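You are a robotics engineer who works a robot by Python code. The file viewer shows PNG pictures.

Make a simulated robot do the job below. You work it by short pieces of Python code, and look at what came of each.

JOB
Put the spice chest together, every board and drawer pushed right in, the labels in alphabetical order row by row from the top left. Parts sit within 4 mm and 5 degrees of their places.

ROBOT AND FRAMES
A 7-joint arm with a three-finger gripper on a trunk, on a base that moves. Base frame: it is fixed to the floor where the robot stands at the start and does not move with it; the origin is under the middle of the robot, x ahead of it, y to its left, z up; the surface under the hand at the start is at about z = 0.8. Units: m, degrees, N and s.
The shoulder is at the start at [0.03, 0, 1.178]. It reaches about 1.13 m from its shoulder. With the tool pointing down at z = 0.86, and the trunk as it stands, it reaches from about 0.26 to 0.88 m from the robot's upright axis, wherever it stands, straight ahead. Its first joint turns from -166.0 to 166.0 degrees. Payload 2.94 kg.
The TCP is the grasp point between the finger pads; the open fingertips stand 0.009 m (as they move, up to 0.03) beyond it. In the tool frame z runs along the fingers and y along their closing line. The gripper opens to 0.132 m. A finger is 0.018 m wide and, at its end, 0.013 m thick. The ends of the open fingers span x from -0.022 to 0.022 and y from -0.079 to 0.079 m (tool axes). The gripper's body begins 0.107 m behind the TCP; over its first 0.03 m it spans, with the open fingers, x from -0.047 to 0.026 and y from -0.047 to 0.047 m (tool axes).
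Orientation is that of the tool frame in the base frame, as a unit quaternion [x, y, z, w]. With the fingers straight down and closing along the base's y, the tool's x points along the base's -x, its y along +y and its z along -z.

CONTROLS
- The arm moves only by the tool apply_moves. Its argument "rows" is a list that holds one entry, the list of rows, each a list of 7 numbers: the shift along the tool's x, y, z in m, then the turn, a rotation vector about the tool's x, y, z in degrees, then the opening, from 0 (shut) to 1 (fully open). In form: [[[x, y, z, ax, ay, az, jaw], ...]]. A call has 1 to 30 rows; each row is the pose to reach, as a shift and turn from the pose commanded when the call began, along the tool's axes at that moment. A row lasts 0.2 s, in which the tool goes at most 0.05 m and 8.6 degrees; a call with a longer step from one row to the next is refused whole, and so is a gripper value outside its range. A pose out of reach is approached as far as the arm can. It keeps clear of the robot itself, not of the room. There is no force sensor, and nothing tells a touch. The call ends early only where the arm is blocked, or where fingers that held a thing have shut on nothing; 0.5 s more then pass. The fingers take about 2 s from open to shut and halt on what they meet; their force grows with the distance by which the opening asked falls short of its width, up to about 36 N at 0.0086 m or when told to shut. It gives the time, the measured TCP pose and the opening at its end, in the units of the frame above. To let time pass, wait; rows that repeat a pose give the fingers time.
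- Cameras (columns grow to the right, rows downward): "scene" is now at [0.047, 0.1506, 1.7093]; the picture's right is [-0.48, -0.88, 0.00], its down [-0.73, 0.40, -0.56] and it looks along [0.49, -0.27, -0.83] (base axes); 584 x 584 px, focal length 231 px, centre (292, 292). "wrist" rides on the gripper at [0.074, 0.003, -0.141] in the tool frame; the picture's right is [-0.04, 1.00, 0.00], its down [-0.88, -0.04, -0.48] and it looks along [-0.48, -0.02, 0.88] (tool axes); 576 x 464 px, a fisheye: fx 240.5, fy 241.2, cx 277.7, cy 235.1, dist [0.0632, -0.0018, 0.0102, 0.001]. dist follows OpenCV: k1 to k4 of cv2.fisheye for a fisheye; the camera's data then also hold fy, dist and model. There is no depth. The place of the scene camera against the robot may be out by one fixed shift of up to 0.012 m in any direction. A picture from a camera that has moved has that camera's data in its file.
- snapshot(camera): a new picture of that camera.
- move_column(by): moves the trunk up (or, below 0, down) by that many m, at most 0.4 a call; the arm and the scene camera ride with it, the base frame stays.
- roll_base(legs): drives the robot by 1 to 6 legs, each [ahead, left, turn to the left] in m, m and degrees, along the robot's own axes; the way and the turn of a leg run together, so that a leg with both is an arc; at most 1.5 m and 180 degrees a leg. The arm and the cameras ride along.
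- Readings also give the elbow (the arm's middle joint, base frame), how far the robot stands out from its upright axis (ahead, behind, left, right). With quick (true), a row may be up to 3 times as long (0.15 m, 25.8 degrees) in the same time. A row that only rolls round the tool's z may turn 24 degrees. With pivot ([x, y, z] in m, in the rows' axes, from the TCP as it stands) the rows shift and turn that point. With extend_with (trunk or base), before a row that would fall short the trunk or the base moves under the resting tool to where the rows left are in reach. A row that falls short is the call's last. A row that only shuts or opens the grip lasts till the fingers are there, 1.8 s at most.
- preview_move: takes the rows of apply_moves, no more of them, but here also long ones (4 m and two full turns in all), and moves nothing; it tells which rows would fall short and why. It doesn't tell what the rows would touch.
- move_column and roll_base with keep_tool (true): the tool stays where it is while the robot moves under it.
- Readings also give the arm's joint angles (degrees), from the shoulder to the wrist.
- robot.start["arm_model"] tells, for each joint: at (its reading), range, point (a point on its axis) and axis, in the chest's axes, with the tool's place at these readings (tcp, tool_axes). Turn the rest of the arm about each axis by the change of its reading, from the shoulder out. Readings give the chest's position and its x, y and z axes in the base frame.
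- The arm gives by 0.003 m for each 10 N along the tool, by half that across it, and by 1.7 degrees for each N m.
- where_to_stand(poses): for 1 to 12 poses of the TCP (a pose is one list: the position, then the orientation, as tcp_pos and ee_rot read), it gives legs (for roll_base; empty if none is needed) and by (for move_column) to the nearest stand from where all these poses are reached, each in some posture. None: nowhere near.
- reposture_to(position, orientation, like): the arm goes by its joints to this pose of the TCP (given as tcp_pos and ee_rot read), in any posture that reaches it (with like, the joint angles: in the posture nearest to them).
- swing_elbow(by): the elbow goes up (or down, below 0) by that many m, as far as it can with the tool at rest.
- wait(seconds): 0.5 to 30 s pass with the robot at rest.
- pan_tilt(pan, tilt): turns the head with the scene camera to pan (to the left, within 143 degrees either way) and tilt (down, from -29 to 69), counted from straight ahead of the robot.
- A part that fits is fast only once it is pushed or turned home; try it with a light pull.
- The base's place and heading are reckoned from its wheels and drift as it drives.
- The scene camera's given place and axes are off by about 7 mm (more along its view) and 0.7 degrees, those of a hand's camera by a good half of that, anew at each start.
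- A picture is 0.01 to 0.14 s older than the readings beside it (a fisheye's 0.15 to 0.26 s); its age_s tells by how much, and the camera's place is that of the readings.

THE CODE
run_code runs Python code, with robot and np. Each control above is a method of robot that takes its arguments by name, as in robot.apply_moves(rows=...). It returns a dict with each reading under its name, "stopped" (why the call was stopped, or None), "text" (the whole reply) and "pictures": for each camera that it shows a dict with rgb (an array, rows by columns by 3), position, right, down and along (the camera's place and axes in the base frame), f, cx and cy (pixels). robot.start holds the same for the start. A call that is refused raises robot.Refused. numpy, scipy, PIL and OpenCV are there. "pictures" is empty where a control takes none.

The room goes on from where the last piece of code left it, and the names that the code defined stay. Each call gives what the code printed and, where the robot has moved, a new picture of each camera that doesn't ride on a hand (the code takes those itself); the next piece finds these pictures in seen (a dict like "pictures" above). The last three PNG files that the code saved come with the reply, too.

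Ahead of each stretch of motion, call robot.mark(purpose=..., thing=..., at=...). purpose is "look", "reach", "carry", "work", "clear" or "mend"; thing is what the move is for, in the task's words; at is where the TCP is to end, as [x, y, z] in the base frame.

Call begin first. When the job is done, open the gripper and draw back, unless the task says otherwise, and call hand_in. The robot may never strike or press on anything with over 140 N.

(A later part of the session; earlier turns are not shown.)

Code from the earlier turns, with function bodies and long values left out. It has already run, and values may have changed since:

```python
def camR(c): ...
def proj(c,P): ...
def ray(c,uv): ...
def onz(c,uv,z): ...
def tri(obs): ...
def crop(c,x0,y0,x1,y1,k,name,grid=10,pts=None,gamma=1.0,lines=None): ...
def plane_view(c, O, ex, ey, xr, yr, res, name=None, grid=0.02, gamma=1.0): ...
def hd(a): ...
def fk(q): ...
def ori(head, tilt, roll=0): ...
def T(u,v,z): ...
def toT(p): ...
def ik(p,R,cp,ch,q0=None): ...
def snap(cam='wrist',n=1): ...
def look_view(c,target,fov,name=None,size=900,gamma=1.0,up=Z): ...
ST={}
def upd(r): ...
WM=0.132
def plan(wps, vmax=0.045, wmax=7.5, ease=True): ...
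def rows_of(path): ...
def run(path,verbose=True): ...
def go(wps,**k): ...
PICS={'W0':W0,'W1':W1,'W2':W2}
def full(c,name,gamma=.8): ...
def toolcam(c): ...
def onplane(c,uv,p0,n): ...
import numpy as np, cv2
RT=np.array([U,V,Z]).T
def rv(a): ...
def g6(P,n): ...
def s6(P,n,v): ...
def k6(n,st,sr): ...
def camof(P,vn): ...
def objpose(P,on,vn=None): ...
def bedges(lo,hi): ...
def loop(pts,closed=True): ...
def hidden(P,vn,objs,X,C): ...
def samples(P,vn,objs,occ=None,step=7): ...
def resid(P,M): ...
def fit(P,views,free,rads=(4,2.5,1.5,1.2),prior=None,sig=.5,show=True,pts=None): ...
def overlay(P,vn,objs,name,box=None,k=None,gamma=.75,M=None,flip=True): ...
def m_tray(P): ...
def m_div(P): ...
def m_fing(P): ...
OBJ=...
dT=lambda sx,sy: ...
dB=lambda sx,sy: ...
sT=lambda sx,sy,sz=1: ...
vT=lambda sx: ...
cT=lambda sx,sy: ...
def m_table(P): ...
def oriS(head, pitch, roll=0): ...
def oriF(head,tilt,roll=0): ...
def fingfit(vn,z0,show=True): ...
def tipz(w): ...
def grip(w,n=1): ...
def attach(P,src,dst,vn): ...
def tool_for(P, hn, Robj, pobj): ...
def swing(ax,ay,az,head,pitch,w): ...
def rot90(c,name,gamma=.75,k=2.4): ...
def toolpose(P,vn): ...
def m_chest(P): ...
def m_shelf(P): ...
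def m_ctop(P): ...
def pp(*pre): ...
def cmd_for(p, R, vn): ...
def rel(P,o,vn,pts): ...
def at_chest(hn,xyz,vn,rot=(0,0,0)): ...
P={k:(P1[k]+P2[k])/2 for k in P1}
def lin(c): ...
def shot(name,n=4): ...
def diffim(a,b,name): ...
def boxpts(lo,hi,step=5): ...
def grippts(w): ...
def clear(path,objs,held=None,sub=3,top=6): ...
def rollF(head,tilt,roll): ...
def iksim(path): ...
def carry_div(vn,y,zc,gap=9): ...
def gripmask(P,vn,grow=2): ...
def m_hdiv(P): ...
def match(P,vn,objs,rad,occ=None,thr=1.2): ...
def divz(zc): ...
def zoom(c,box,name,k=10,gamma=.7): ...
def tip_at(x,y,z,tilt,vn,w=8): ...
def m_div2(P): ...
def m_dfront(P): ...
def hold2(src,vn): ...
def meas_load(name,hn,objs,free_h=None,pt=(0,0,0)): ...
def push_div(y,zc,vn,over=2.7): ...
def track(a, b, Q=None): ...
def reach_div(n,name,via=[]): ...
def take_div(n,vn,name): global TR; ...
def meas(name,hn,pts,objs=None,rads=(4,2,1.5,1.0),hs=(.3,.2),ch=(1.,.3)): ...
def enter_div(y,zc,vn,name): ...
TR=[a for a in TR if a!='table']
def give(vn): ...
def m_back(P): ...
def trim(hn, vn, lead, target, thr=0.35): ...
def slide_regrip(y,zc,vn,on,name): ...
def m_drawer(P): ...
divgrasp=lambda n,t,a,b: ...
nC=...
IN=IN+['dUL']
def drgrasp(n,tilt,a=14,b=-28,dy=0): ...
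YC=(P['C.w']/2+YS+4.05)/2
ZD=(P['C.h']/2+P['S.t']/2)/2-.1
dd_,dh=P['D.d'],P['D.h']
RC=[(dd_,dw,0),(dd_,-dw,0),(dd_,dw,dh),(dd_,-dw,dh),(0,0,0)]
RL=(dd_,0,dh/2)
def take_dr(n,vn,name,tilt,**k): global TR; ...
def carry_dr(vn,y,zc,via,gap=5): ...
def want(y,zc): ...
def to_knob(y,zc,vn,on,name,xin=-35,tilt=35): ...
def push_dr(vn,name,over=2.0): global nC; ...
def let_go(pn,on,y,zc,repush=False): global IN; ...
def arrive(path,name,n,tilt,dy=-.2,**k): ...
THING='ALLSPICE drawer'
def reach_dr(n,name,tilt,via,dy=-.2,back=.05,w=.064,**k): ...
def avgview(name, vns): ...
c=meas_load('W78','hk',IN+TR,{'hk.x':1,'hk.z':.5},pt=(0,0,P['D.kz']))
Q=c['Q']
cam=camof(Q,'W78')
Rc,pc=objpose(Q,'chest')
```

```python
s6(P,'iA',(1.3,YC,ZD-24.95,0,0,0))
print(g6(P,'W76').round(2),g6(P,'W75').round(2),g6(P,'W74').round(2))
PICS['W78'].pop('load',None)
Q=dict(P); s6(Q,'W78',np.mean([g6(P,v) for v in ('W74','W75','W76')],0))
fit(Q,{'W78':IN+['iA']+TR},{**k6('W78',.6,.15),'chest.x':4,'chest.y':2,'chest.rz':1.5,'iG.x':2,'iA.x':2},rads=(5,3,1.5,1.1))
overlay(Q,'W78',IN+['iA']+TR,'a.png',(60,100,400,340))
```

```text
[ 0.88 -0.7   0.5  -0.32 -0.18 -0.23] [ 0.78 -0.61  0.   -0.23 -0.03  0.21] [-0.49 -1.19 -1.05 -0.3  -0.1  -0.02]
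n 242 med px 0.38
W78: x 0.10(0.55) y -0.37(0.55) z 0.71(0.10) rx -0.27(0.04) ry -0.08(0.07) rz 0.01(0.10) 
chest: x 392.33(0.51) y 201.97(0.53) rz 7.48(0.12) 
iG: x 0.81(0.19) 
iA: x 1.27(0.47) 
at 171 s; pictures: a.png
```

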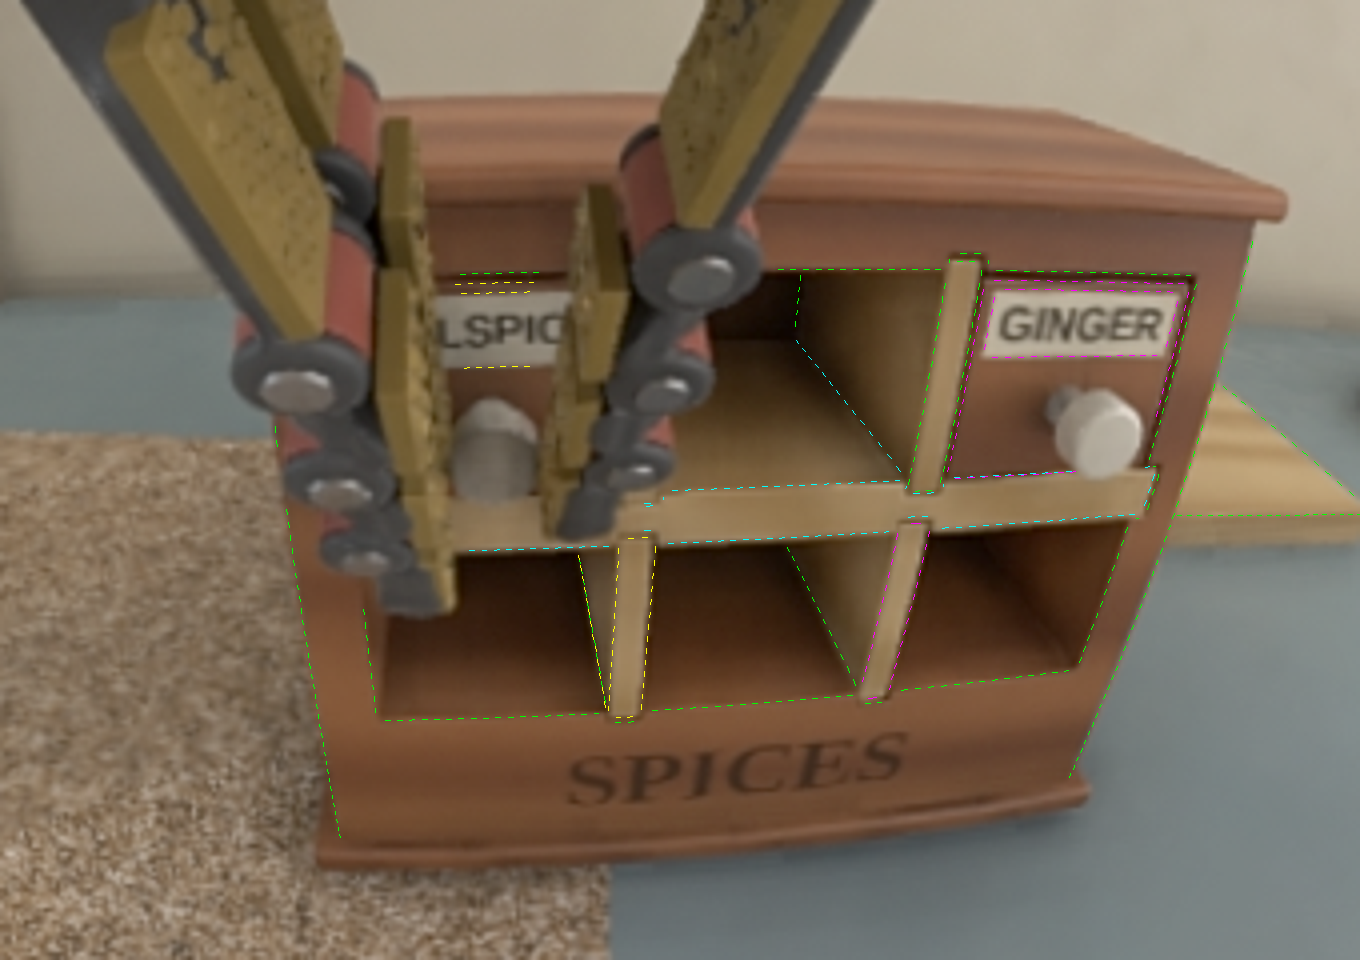

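```python
P.update(Q); nC=RT@objpose(P,'chest')[0][:,0]
Q=dict(P); fit(Q,{'W78':IN+['iA']+TR},{o+'.x':2 for o in IN[1:]},rads=(2,1.1))
print([ (o,g6(P,o).round(1)) for o in IN[1:]])
print(np.array(m_drawer(P)[1]).round(1))
sv=dict(ST); ST['jaw']=.027/WM
pg,Rg=cmd_for(*drgrasp('pepper',33,dy=-.2),'W63'); print(toT(pg),toT(pg-Rg[:,2]*.05),g6(P,'pepper'))
ST['cp']=ST['cp']-nC*.042; print(toT(ST['cp']))
for via in ([(T(.315,.07,.95),oriF(6,34.5),.04),(T(.39,-.005,.945),oriF(5,34),.05)],[(T(.32,.06,.95),oriF(6,34.5),.04),(T(.41,0.0,.94),oriF(5,34),.05)]):
    path=plan(via+[(pg-Rg[:,2]*.05,Rg,.064)]); print(len(path)); clear(path,IN+['iA']+TR)
ST['cp'],ST['cR'],ST['jaw']=path[-1]; clear(plan([(pg,Rg,None)],vmax=.02),IN+TR)
ST.update(sv)
```

```text
n 245 med px 0.31
ishelf: x 0.68(0.11) 
dLR: x 1.18(0.21) 
dLL: x 1.76(0.32) 
dUR: x 1.75(0.32) 
dUL: x 1.30(2.00) 
iG: x 0.80(0.16) 
[('ishelf', array([ 1.3, -0.2, -0.2,  0. ,  0. ,  0. ])), ('dLR', array([  1.3, -33.4, -61.4,   0. ,   0. ,   0. ])), ('dLL', array([  1.3,  33.4, -61.4,   0. ,   0. ,   0. ])), ('dUR', array([  1.3, -33.4,   2.1,   0. ,   0. ,   0. ])), ('dUL', array([ 1.3, 33.4,  2.1,  0. ,  0. ,  0. ])), ('iG', array([  0.8, -66.5,   6.8,   0. ,   0. ,   0. ]))]
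[[[  0.  -28.    0. ]
  [ 88.1  28.   47.6]]

 [[-11.   -5.   13.8]
  [  0.    5.   23.8]]

 [[-21.   -9.1  15.8]
  [-10.5   9.1  21.8]]

 [[-21.   -7.   11.8]
  [-10.5   7.   25.8]]

 [[-21.   -3.    9.7]
  [-10.5   3.   27.9]]]
[0.5893 0.0387 0.8617] [0.5621 0.0383 0.9036] [ 35.36   189.3799   0.       0.       0.       0.028 ]
[0.3079 0.256  0.9574]
12
clear: body-chest 10.2@11, near-chest 18.8@11, far-pepper 19.5@11, thumb-pepper 19.6@11, near-pepper 20.5@11, far-chest 20.7@11
12
clear: body-chest 10.2@11, near-chest 18.8@11, far-pepper 19.5@11, thumb-pepper 19.6@11, near-pepper 20.5@11, far-chest 20.7@11
clear: far-pepper 2.9@1, near-pepper 3.0@3, thumb-pepper 4.9@3, near-tray 8.4@3, body-chest 10.1@0, thumb-tray 15.1@3
at 171 s; pictures: none, as the robot has not moved
```

```python
print(np.array(OBJ['chest']['m'](P)[1]).round(0).tolist())
sv=dict(ST)
for tl in (33,28,24,20):
    pg,Rg=drgrasp('pepper',tl,dy=-.2)
    ST['cp'],ST['cR'],ST['jaw']=pg-Rg[:,2]*.05,Rg,.064/WM; print(tl); clear(plan([(pg,Rg,None)],vmax=.02),['chest'],top=4)
ST.update(sv)
```

```text
[[[0.0, -110.0, -108.0], [99.0, 110.0, -60.0]], [[0.0, -110.0, 60.0], [99.0, 110.0, 71.0]], [[0.0, -110.0, -108.0], [99.0, -100.0, 71.0]], [[0.0, 100.0, -108.0], [99.0, 110.0, 71.0]], [[89.0, -110.0, -108.0], [99.0, 110.0, 71.0]], [[-4.0, -114.0, 71.0], [103.0, 114.0, 78.0]], [[0.0, -110.0, -108.0], [99.0, -38.0, -57.0]], [[0.0, -110.0, 57.0], [99.0, -38.0, 71.0]], [[0.0, -29.0, -108.0], [99.0, 29.0, -57.0]], [[0.0, -29.0, 57.0], [99.0, 29.0, 71.0]], [[0.0, 38.0, -108.0], [99.0, 110.0, -57.0]], [[0.0, 38.0, 57.0], [99.0, 110.0, 71.0]], [[0.0, -110.0, -108.0], [99.0, -95.0, -8.0]], [[0.0, -110.0, 8.0], [99.0, -95.0, 71.0]], [[0.0, 95.0, -108.0], [99.0, 110.0, -8.0]], [[0.0, 95.0, 8.0], [99.0, 110.0, 71.0]]]
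33
clear: body-chest 8.2@1, near-chest 17.6@0, far-chest 19.2@0, wrist-chest 19.5@3
28
clear: body-chest 10.7@3, near-chest 18.5@0, far-chest 24.3@0, near-table 27.4@3
24
clear: body-chest 12.5@3, near-chest 19.3@0, near-table 28.8@3, cam-chest 29.9@1
20
clear: body-chest 14.6@3, near-chest 23.7@0, near-table 30.2@3, cam-chest 31.8@2
at 171 s; pictures: none, as the robot has not moved
```

```python
def let_go2(on,y,zc,back=0):
    global IN
    p=ST['cp']-nC*back/1000; R=ST['cR']
    robot.mark(purpose='clear',thing=THING,at=list(p-nC*.04))
    run(([(p,R,ST['jaw'])] if back else [])+[(p,R,.027/WM)]); s6(P,on,(1.2,y,zc-24.95,0,0,0)); IN=IN+[on]
let_go2('iA',YC,ZD)
THING='PEPPER drawer'
path=reach_dr('pepper','W79',27,via=[(T(.32,.06,.952),oriF(5,32),.04),(T(.42,0.005,.94),oriF(2,29),.052)],dy=-.2,back=.05,w=.064)
print(np.array([toT(p[0]) for p in path]).round(3))
```

```text
t 172.3 T [0.3492 0.2604 0.9582] err mm [-0.4 -1.1  0.9] deg [-0.21  0.07 -0.05] w 0.0265 q [-23.4, -6.4, 39.0, 94.0, -45.3, 46.7, 95.4] elbow [ 0.09 -0.11  1.4 ] trunk 1.005
clear: body-chest 13.1@11, thumb-pepper 19.5@11, near-pepper 19.6@11, far-pepper 19.9@11, near-chest 19.9@11, far-iA 23.2@0
14 every row is in reach
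[[0.332 0.259 0.957]
 [0.308 0.256 0.957]
 [0.308 0.234 0.957]
 [0.309 0.191 0.957]
 [0.311 0.147 0.956]
 [0.314 0.104 0.954]
 [0.32  0.061 0.952]
 [0.349 0.029 0.948]
 [0.388 0.011 0.944]
 [0.43  0.005 0.938]
 [0.473 0.007 0.931]
 [0.515 0.015 0.921]
 [0.554 0.03  0.912]
 [0.569 0.038 0.908]]
at 172 s; pictures: scene
```

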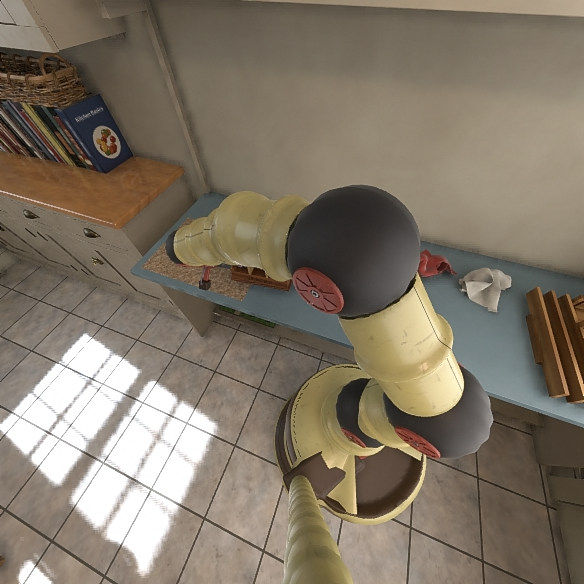

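```python
c=arrive(path,'W79','pepper',27)
```

```text
t 176.1 T [0.5692 0.038  0.9088] err mm [-0.1 -0.3  1. ] deg [-0.16  0.05  0.06] w 0.0625 q [15.5, -4.5, 36.3, 100.4, -31.7, 28.2, 59.0] elbow [ 0.17 -0.15  1.4 ] trunk 1.0058
n 244 med px 0.15
W79: x 0.18(0.12) y -2.14(0.14) z 0.68(0.16) rx -0.10(0.04) ry 0.01(0.06) rz 0.01(0.05) 
pepper shift [ 0.24  0.36  0.    0.    0.   -0.24]
clear: thumb-pepper 1.5@3, far-pepper 4.3@1, near-pepper 4.7@1, near-tray 9.0@3, body-chest 9.1@3, thumb-tray 14.7@3
at 176 s; pictures: scene, b.png
```

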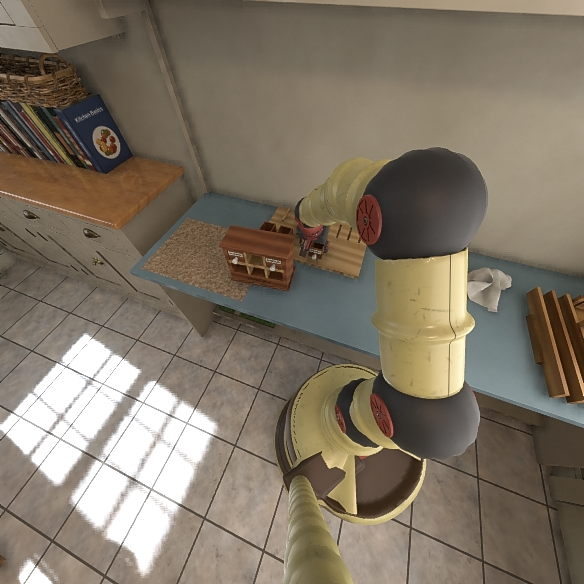

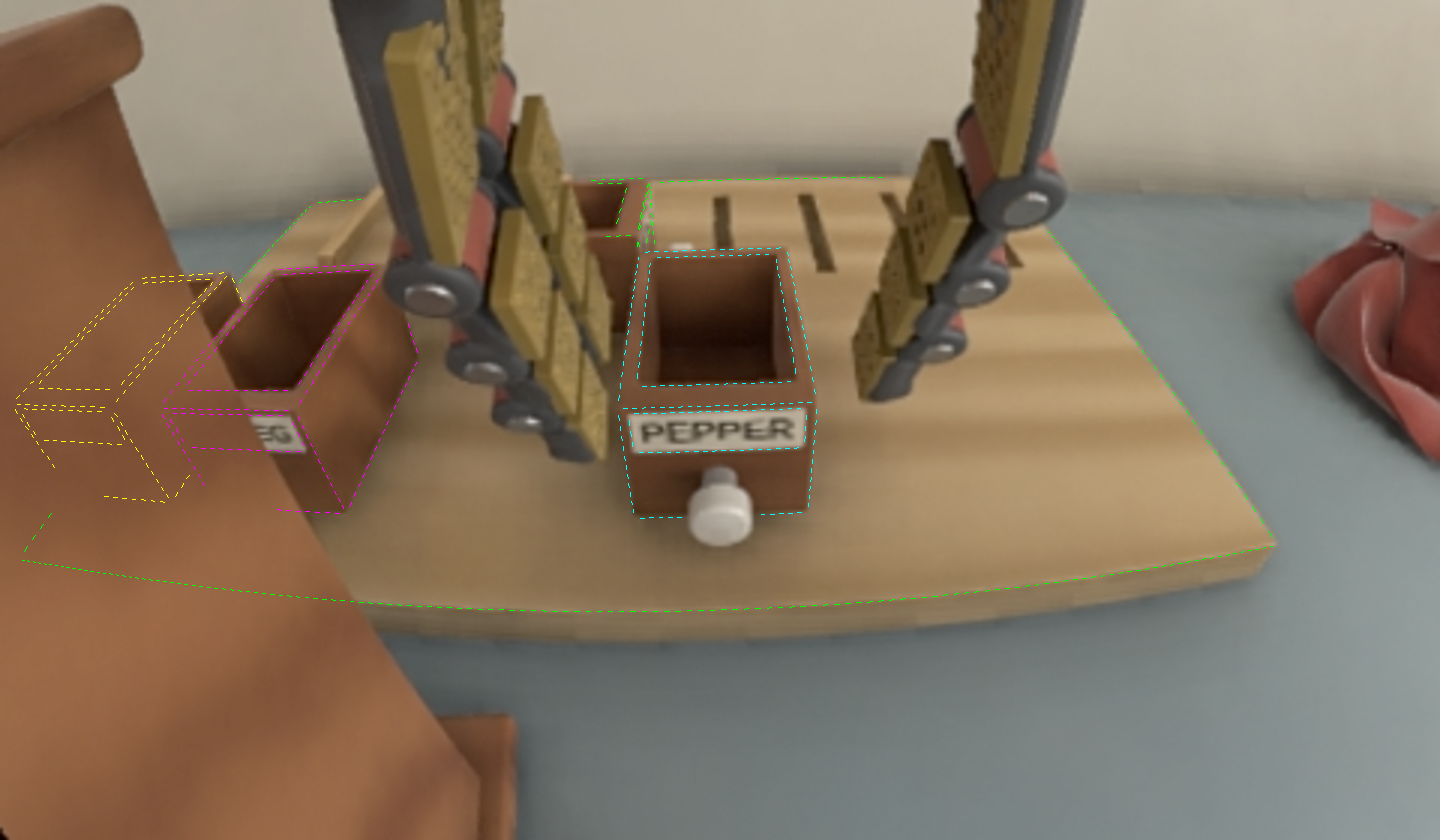

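```python
take_dr('pepper','W79','W80',27,dy=-.1); OBJ['hr']['boost']=2
overlay(P,'W80',TR+['hr'],'a.png',box=(100,80,460,340))
path=carry_dr('W67',-YC,-ZD,lambda s,m,Re:[(T(s[0]-.03,s[1]-.008,s[2]+.03),None,None),(T(.42,.005,m[2]-.006),None,None),(T(.285,.015,m[2]-.002),Re,None)],gap=4)
clear(path[1:],IN+TR,'hr',top=8); print(np.array([toT(p[0]) for p in path]).round(3)); print(robot.preview_move(rows=[rows_of(path)])['text'])
```

```text
clear: thumb-pepper 1.4@3, far-pepper 4.4@1, near-pepper 4.8@1, body-chest 9.0@3, near-tray 9.0@3, thumb-tray 14.7@3
t 178.8 T [0.59   0.0423 0.8615] err mm [-1.1  0.  -0.4] deg [-0.18  0.09  0.01] w 0.0563 q [16.4, 0.2, 39.8, 96.5, -36.0, 24.5, 63.4] elbow [ 0.2  -0.13  1.38] trunk 1.0058
n 65 med px 0.22
hr: x 1.36(0.58) y -0.76(0.40) z -45.56(0.37) rx 0.08(0.44) ry -0.15(0.17) rz -0.61(0.45) 
clear: held-chest 4.4@12, held-dLR 5.6@12, held-ishelf 5.7@12, held-tray 6.9@0, body-chest 10.2@0, held-dUR 12.3@12, held-iG 14.9@12, near-tray 16.1@0
[[0.591 0.042 0.87 ]
 [0.576 0.038 0.884]
 [0.536 0.028 0.895]
 [0.495 0.016 0.898]
 [0.453 0.008 0.899]
 [0.41  0.005 0.901]
 [0.367 0.006 0.902]
 [0.324 0.008 0.903]
 [0.284 0.017 0.905]
 [0.281 0.06  0.906]
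 [0.28  0.103 0.906]
 [0.28  0.12  0.907]
 [0.294 0.123 0.906]
 [0.308 0.125 0.906]]
every row is in reach
at 179 s; pictures: scene, a.png
```

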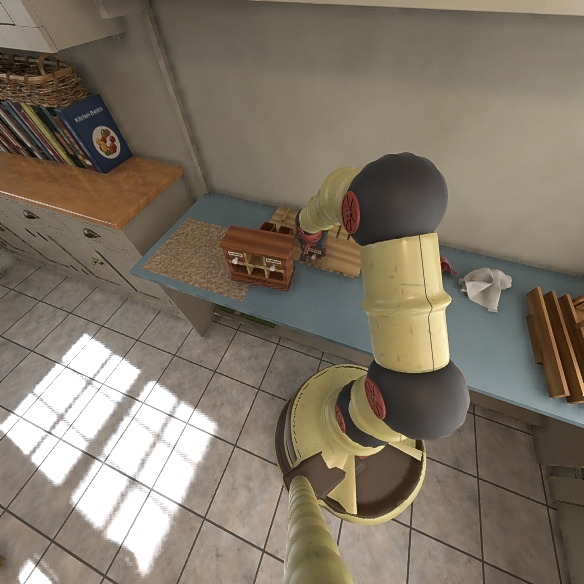

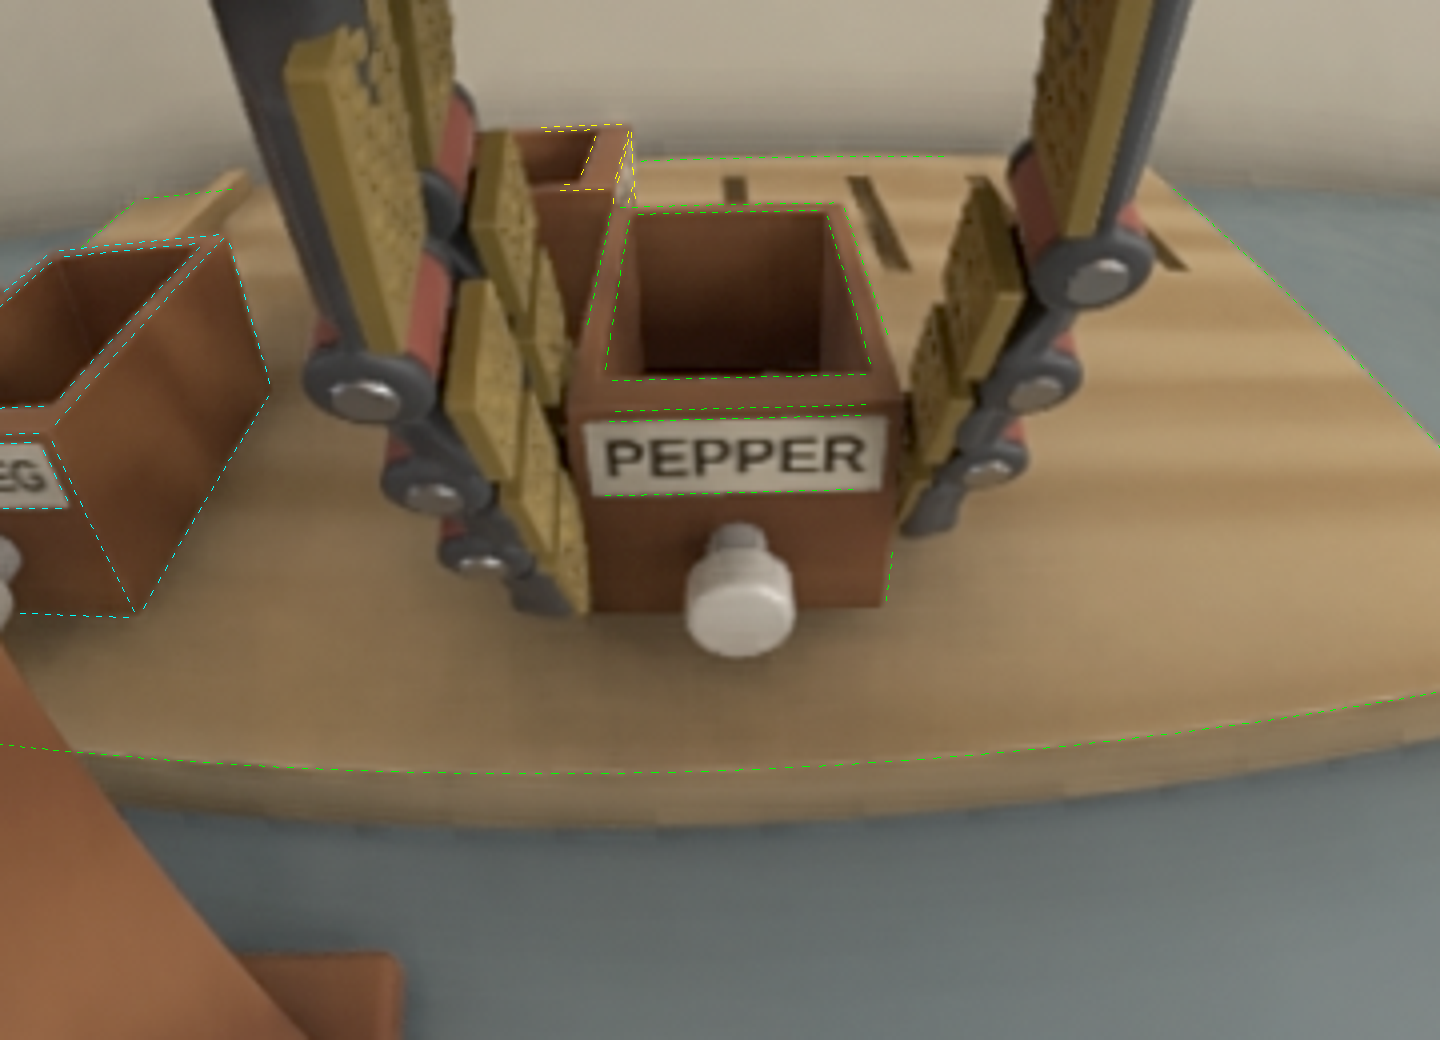

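```python
clear(path[1:-2],IN,'hr',top=4)
run(path); c=meas('W81','hr',RC,hs=(1,.5),ch=(1,.3)); want(-YC,-ZD)
overlay(P,'W81',IN+TR+['hr'],'a.png',box=(140,80,480,340)); print(RC,RL)
```

```text
clear: body-chest 10.2@0, held-table 24.6@0, near-chest 25.0@0, far-chest 26.3@1
t 182.7 T [0.3069 0.1227 0.9069] err mm [-1.  -2.2  0.9] deg [-0.07 -0.11 -0.1 ] w 0.0563 q [-18.9, -23.4, 45.2, 112.1, -39.2, 38.6, 90.2] elbow [ 0.07 -0.2   1.4 ] trunk 1.0055
n 272 med px 0.36
W81: x 1.15(0.62) y 0.31(0.68) z -0.25(0.19) rx -0.25(0.05) ry -0.08(0.09) rz -0.04(0.11) 
hr: x 1.23(0.29) y -0.13(0.16) z -44.99(0.19) rx 0.29(0.21) ry -1.26(0.09) rz -0.77(0.17) 
chest: x 391.62(0.67) y 201.22(0.60) rz 7.36(0.15) 
[[ -2.44 -37.69 -52.57]
 [ -2.49 -93.71 -52.97]
 [ -3.58 -38.04  -4.97]
 [ -3.63 -94.05  -5.38]
 [-90.55 -65.6  -54.87]] [ 0.41 -1.37 -0.06]
cell y -37.45876435701592 -95.45876435701592 z -56.66415691960613 -6.764156919606133
[(88.11187533314012, 28.00697026625681, 0), (88.11187533314012, -28.00697026625681, 0), (88.11187533314012, 28.00697026625681, 47.60720137652475), (88.11187533314012, -28.00697026625681, 47.60720137652475), (0, 0, 0)] (88.11187533314012, 0, 23.803600688262375)
at 183 s; pictures: scene, a.png
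```

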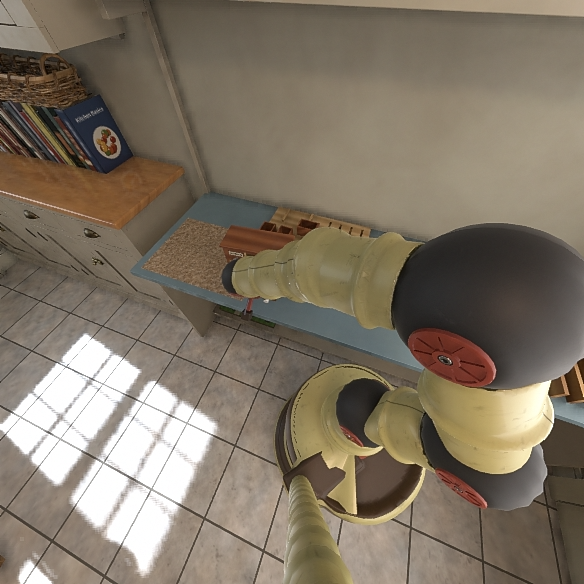

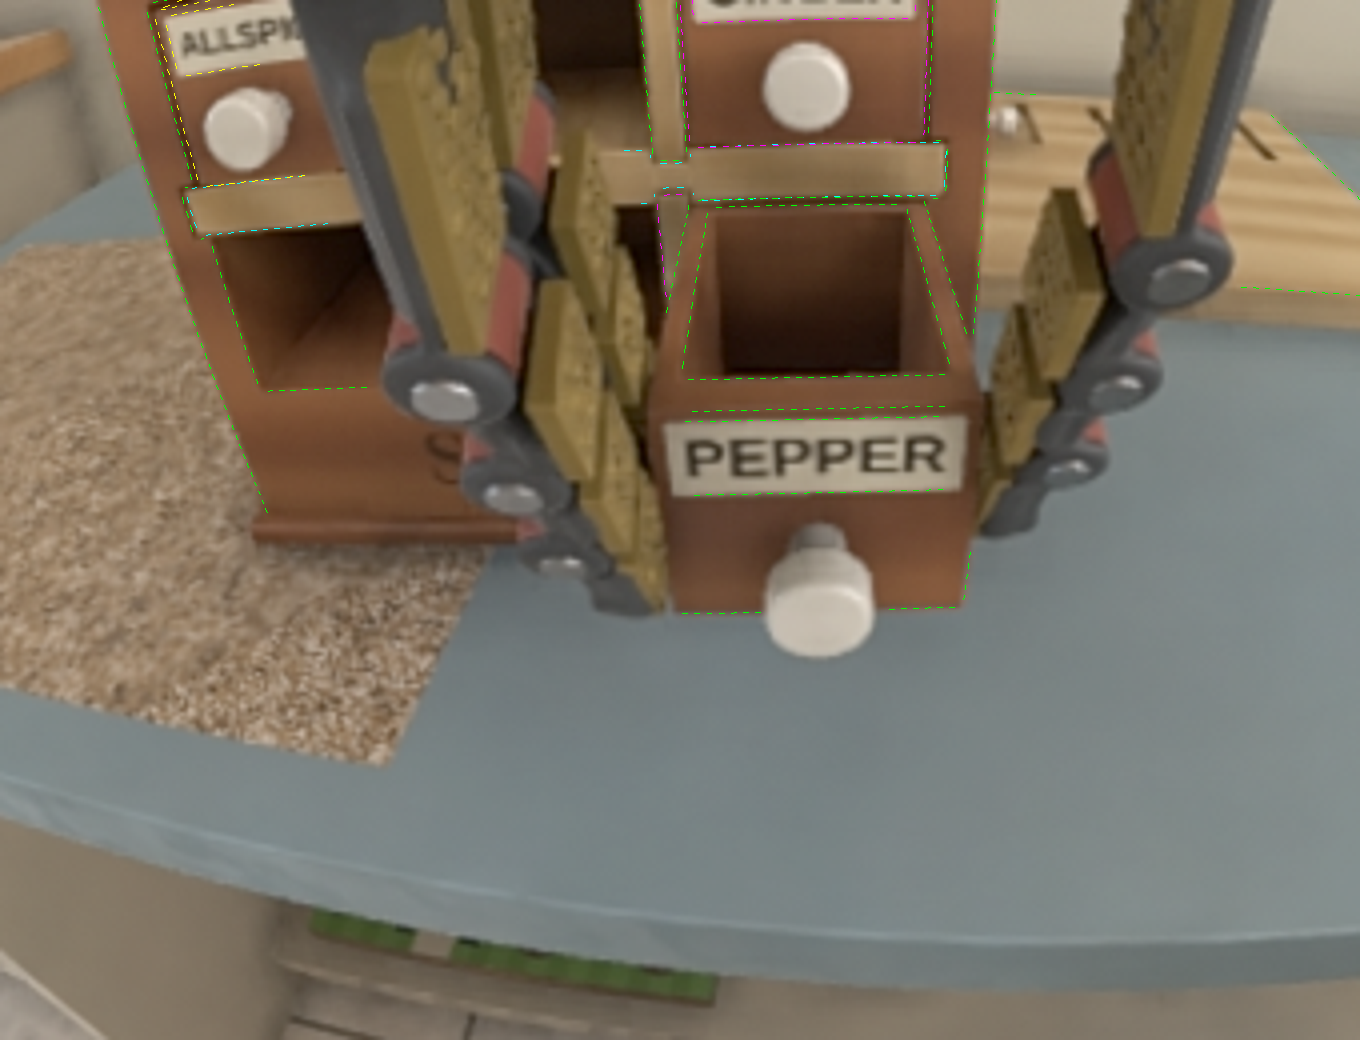

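```python
s6(P,'hr',(1.36,-.76,-45.56,.08,-.15,-.61))
fit(P,{'W80':['hr'],'W81':['hr']+IN+TR},{**k6('W81',1.,.25),**k6('hr',.5,.2),'chest.x':.7,'chest.y':.7,'chest.rz':.2},rads=(1.2,1.0,1.0))
print(*[a.round(2) for a in rel(P,'hr','W81',RC)]); want(-YC,-ZD)
overlay(P,'W81',IN+TR+['hr'],'a.png',box=(225,230,335,310)); zoom(PICS['W81'],(225,230,335,310),'b.png',12); zoom(PICS['W80'],(225,230,335,310),'c.png',12)
```

```text
n 340 med px 0.44
W81: x 0.98(0.52) y 0.20(0.57) z -0.24(0.18) rx -0.25(0.05) ry -0.07(0.08) rz -0.05(0.10) 
hr: x 1.46(0.21) y -0.56(0.12) z -45.66(0.14) rx 0.04(0.13) ry -0.12(0.07) rz -0.76(0.12) 
chest: x 391.43(0.55) y 201.02(0.51) rz 7.39(0.13) 
[[ -2.18 -38.   -55.13]
 [ -2.26 -94.02 -55.28]
 [ -2.37 -38.13  -7.52]
 [ -2.45 -94.14  -7.67]
 [-90.33 -65.89 -55.55]] [ 0.15 -0.22 -0.08]
cell y -37.45876435701592 -95.45876435701592 z -56.66415691960613 -6.764156919606133
at 183 s; pictures: a.png, b.png, c.png
```

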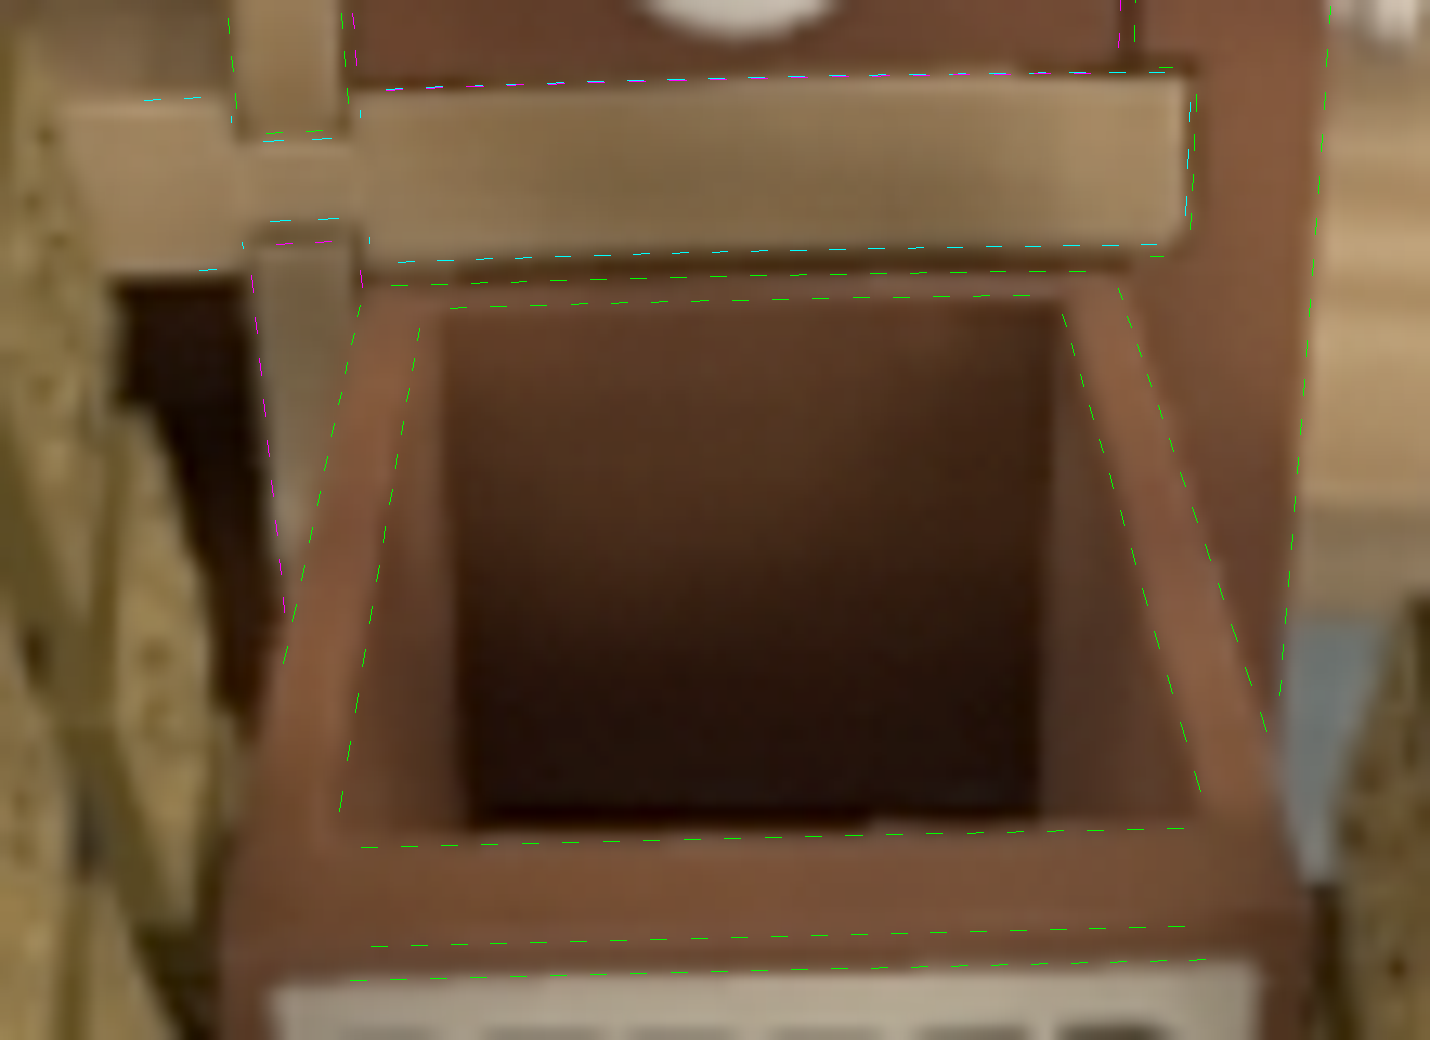

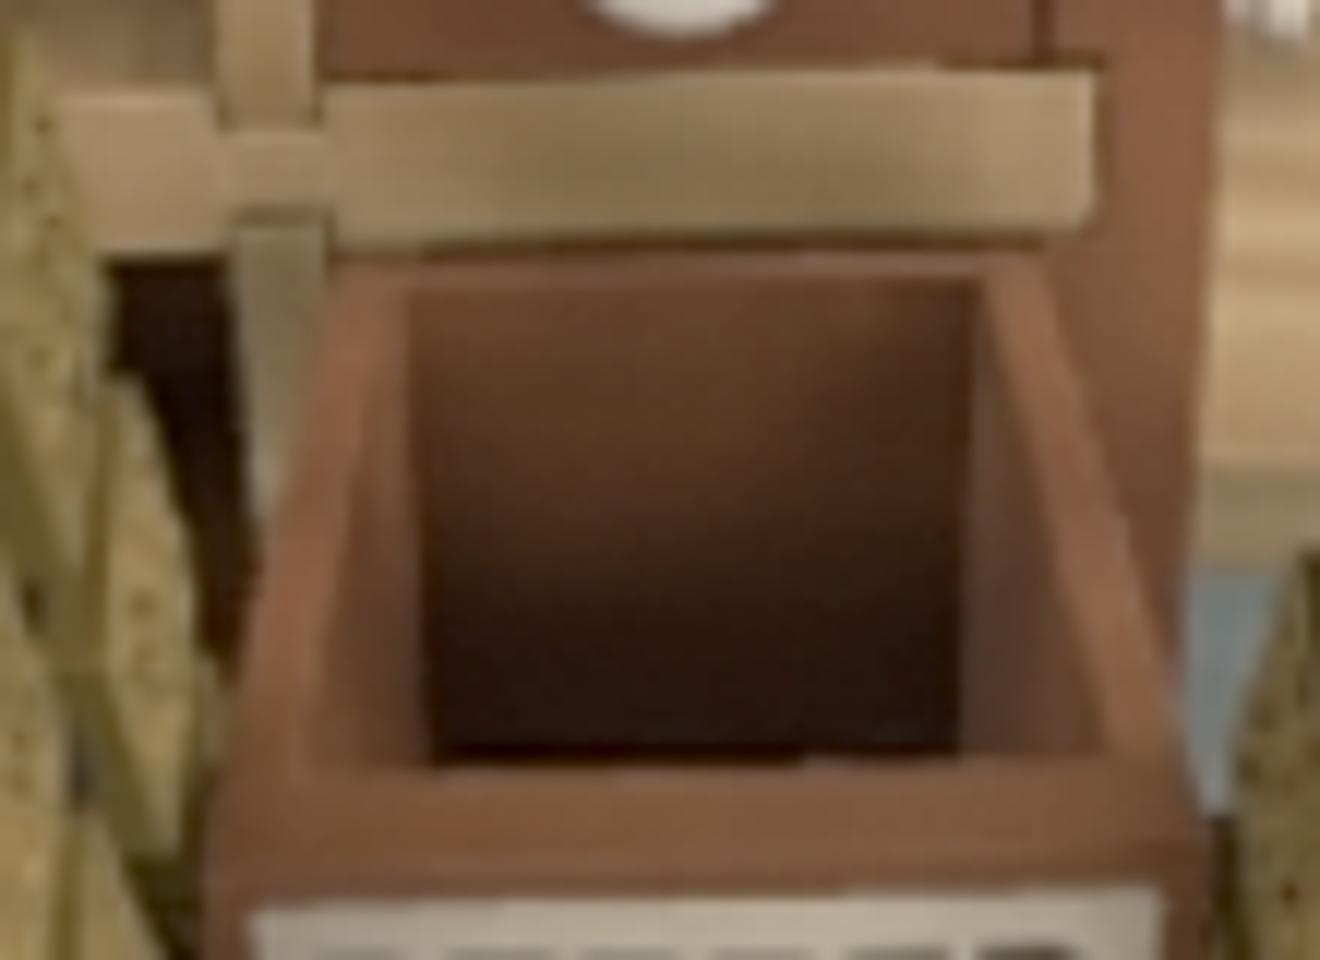

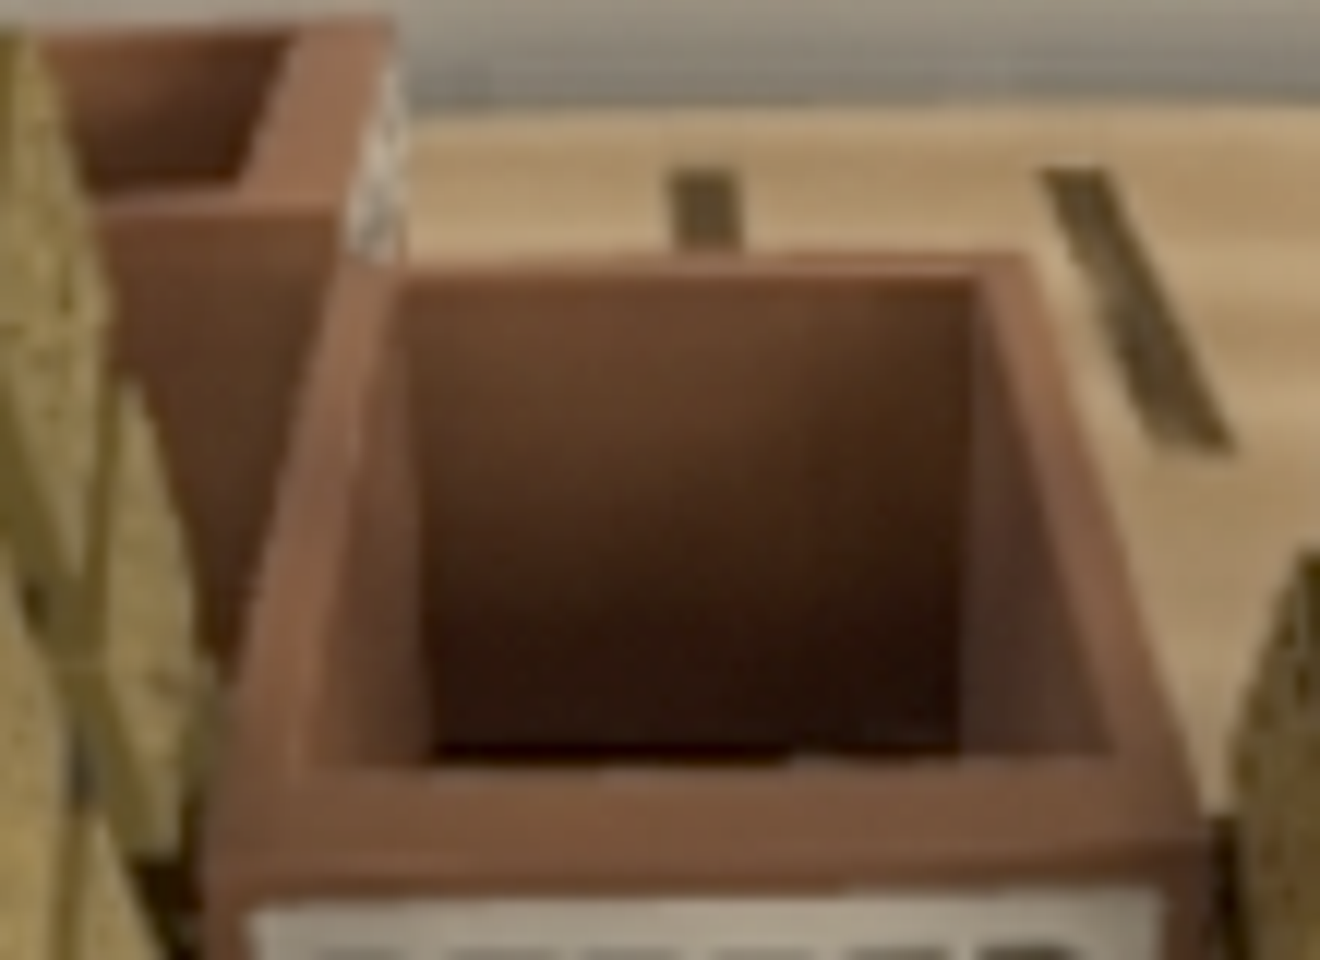

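```python
def meas2(name,prev,ch=(.7,.2),hs=(.4,.15)):
    # the chest first (wide search), then the held drawer (narrow search, with the earlier view)
    c=shot(name); b=OBJ['hr'].get('boost'); h=g6(P,'hr').copy()
    fr={**k6(name,1.,.25),'chest.x':ch[0],'chest.y':ch[0],'chest.rz':ch[1]}
    fit(P,{name:['hr']+IN+TR},fr,rads=(4,2,1.2),show=False)
    fit(P,{prev:['hr'],name:['hr']+IN+TR},{**k6(name,.6,.2),**k6('hr',*hs),'chest.rz':.1},rads=(1.2,1.0))
    print(*[a.round(2) for a in rel(P,'hr',name,RC)]); return c
y,zc=-YC,-ZD
robot.mark(purpose='work',thing=THING,at=list(at_chest('hr',(-35,y,zc-dh/2),None)[0]))
run([trim('hr','W81',RL,(x,y,zc))+(ST['jaw'],) for x in (-1,1.5,5)])
c=meas2('W82','W81',ch=(.3,.1),hs=(.1,.05)); want(y,zc)
overlay(P,'W82',IN+TR+['hr'],'a.png',box=(215,220,345,320))
```

```text
t 184.4 T [0.3153 0.1247 0.9063] err mm [ 0.1 -0.8  0.6] deg [-0.13  0.13 -0.09] w 0.0563 q [-17.8, -21.3, 42.7, 113.1, -39.3, 37.7, 89.5] elbow [ 0.07 -0.19  1.41] trunk 1.0055
n 355 med px 0.44
W82: x 0.56(0.19) y -0.19(0.13) z -0.16(0.15) rx -0.28(0.04) ry -0.04(0.08) rz -0.07(0.08) 
hr: x 1.47(0.08) y -0.58(0.06) z -45.67(0.06) rx 0.05(0.05) ry -0.11(0.04) rz -0.78(0.05) 
chest: rz 7.46(0.08) 
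[[  4.75 -38.64 -55.57]
 [  4.6  -94.66 -55.68]
 [  4.69 -38.74  -7.96]
 [  4.55 -94.75  -8.08]
 [-83.43 -66.42 -55.73]] [ 0.11 -0.07 -0.15]
cell y -37.45876435701592 -95.45876435701592 z -56.66415691960613 -6.764156919606133
at 185 s; pictures: scene, a.png
```

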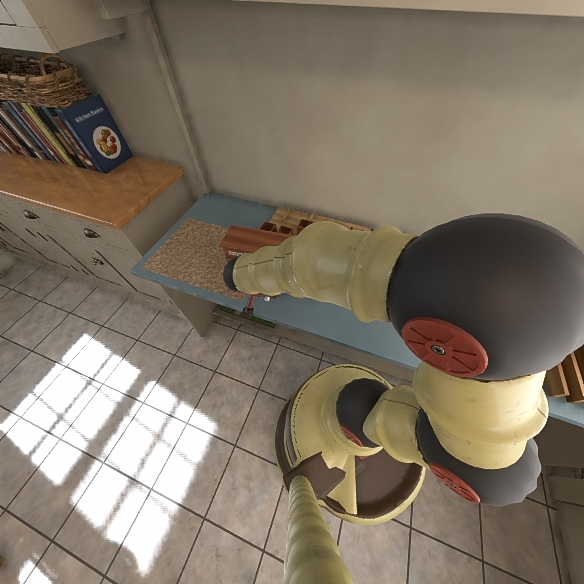

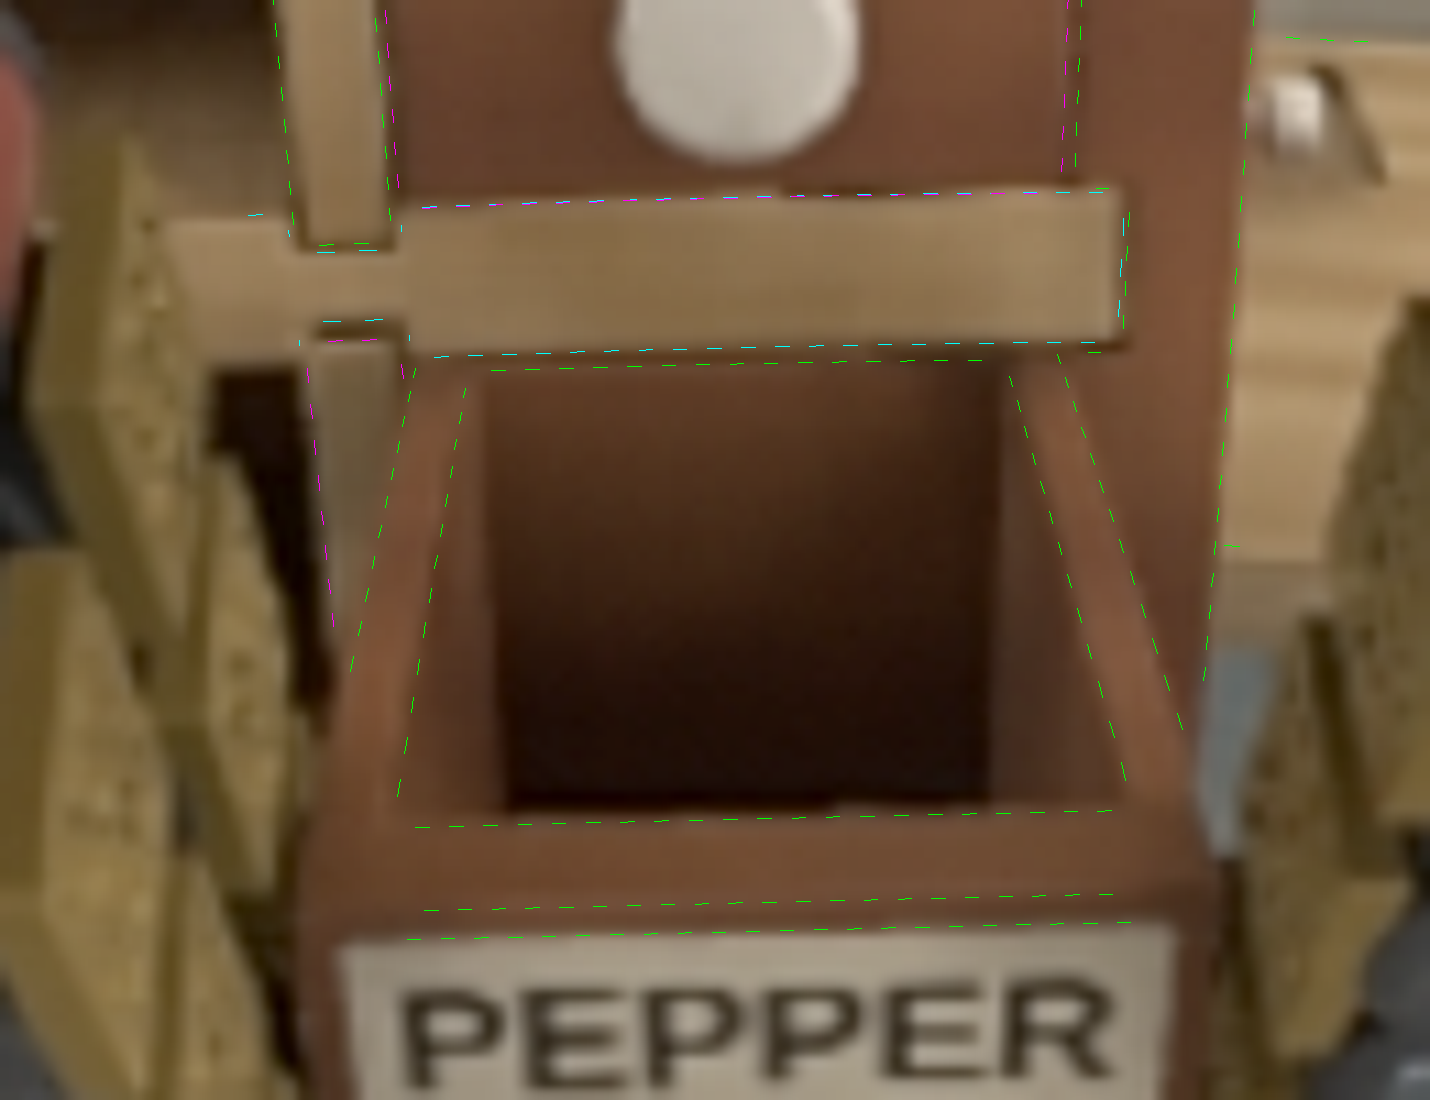

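```python
def chk_knob(y,zc,xin,tilt=35):
    sv=dict(ST); zf=zc-24.95
    p1,R1=at_chest('hr',(xin,y,zc-dh/2-.6),None); clear([(p1,R1,ST['jaw']),(p1,R1,.064/WM)],IN,top=4)
    ST['cp'],ST['cR'],ST['jaw']=p1,R1,.064/WM
    p,R=tip_at(xin-20.8,y,zf+11.8,tilt,None,18); clear([(p,R,.064/WM),(p,R,.018/WM)],IN,top=4)
    ST['cp'],ST['cR'],ST['jaw']=p,R,.018/WM
    p,R=tip_at(1.2-20.8,y,zf+11.8,tilt,None,18); clear([(p,R,.018/WM),(p,R,.027/WM)],IN,top=5)
    ST.update(sv)
chk_knob(y,zc,-37)
```

```text
clear: far-dLR 6.7@1, far-ishelf 15.2@0, thumb-chest 16.4@1, far-iG 16.6@0
clear: far-dLR 18.0@0, far-ishelf 26.6@0, thumb-chest 27.5@0, far-dUR 31.9@0
clear: far-dLR 3.3@1, thumb-chest 11.9@1, far-iG 14.1@0, far-ishelf 16.8@0, far-chest 19.9@1
at 185 s; pictures: none, as the robot has not moved
```

```python
c=to_knob(y,zc,'W82','iP','W83',xin=-35,tilt=35)
overlay(P,'W83',IN+TR+['iP'],'a.png',box=(160,120,440,340))
```

```text
clear: far-dLR 5.3@5, far-ishelf 13.8@4, thumb-chest 14.8@5, far-iG 16.6@4
t 188.0 T [0.3279 0.1246 0.895 ] err mm [-0.3 -2.   1.2] deg [-0.28 -0.16  0.02] w 0.0169 q [-20.7, -23.0, 48.0, 113.0, -56.0, 38.1, 107.1] elbow [ 0.07 -0.19  1.4 ] trunk 1.0049
n 219 med px 0.29
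W83: x 1.13(0.50) y -0.69(0.56) z 1.19(0.12) rx -0.26(0.04) ry -0.19(0.06) rz -0.05(0.10) 
chest: x 391.67(0.54) y 201.02(0.52) rz 7.50(0.13) 
iP: x -36.08(1.49) y -66.46(1.00) z -56.86(0.49) ry -0.30(0.66) rz 0.05(0.70)
at 188 s; pictures: scene, a.png
```

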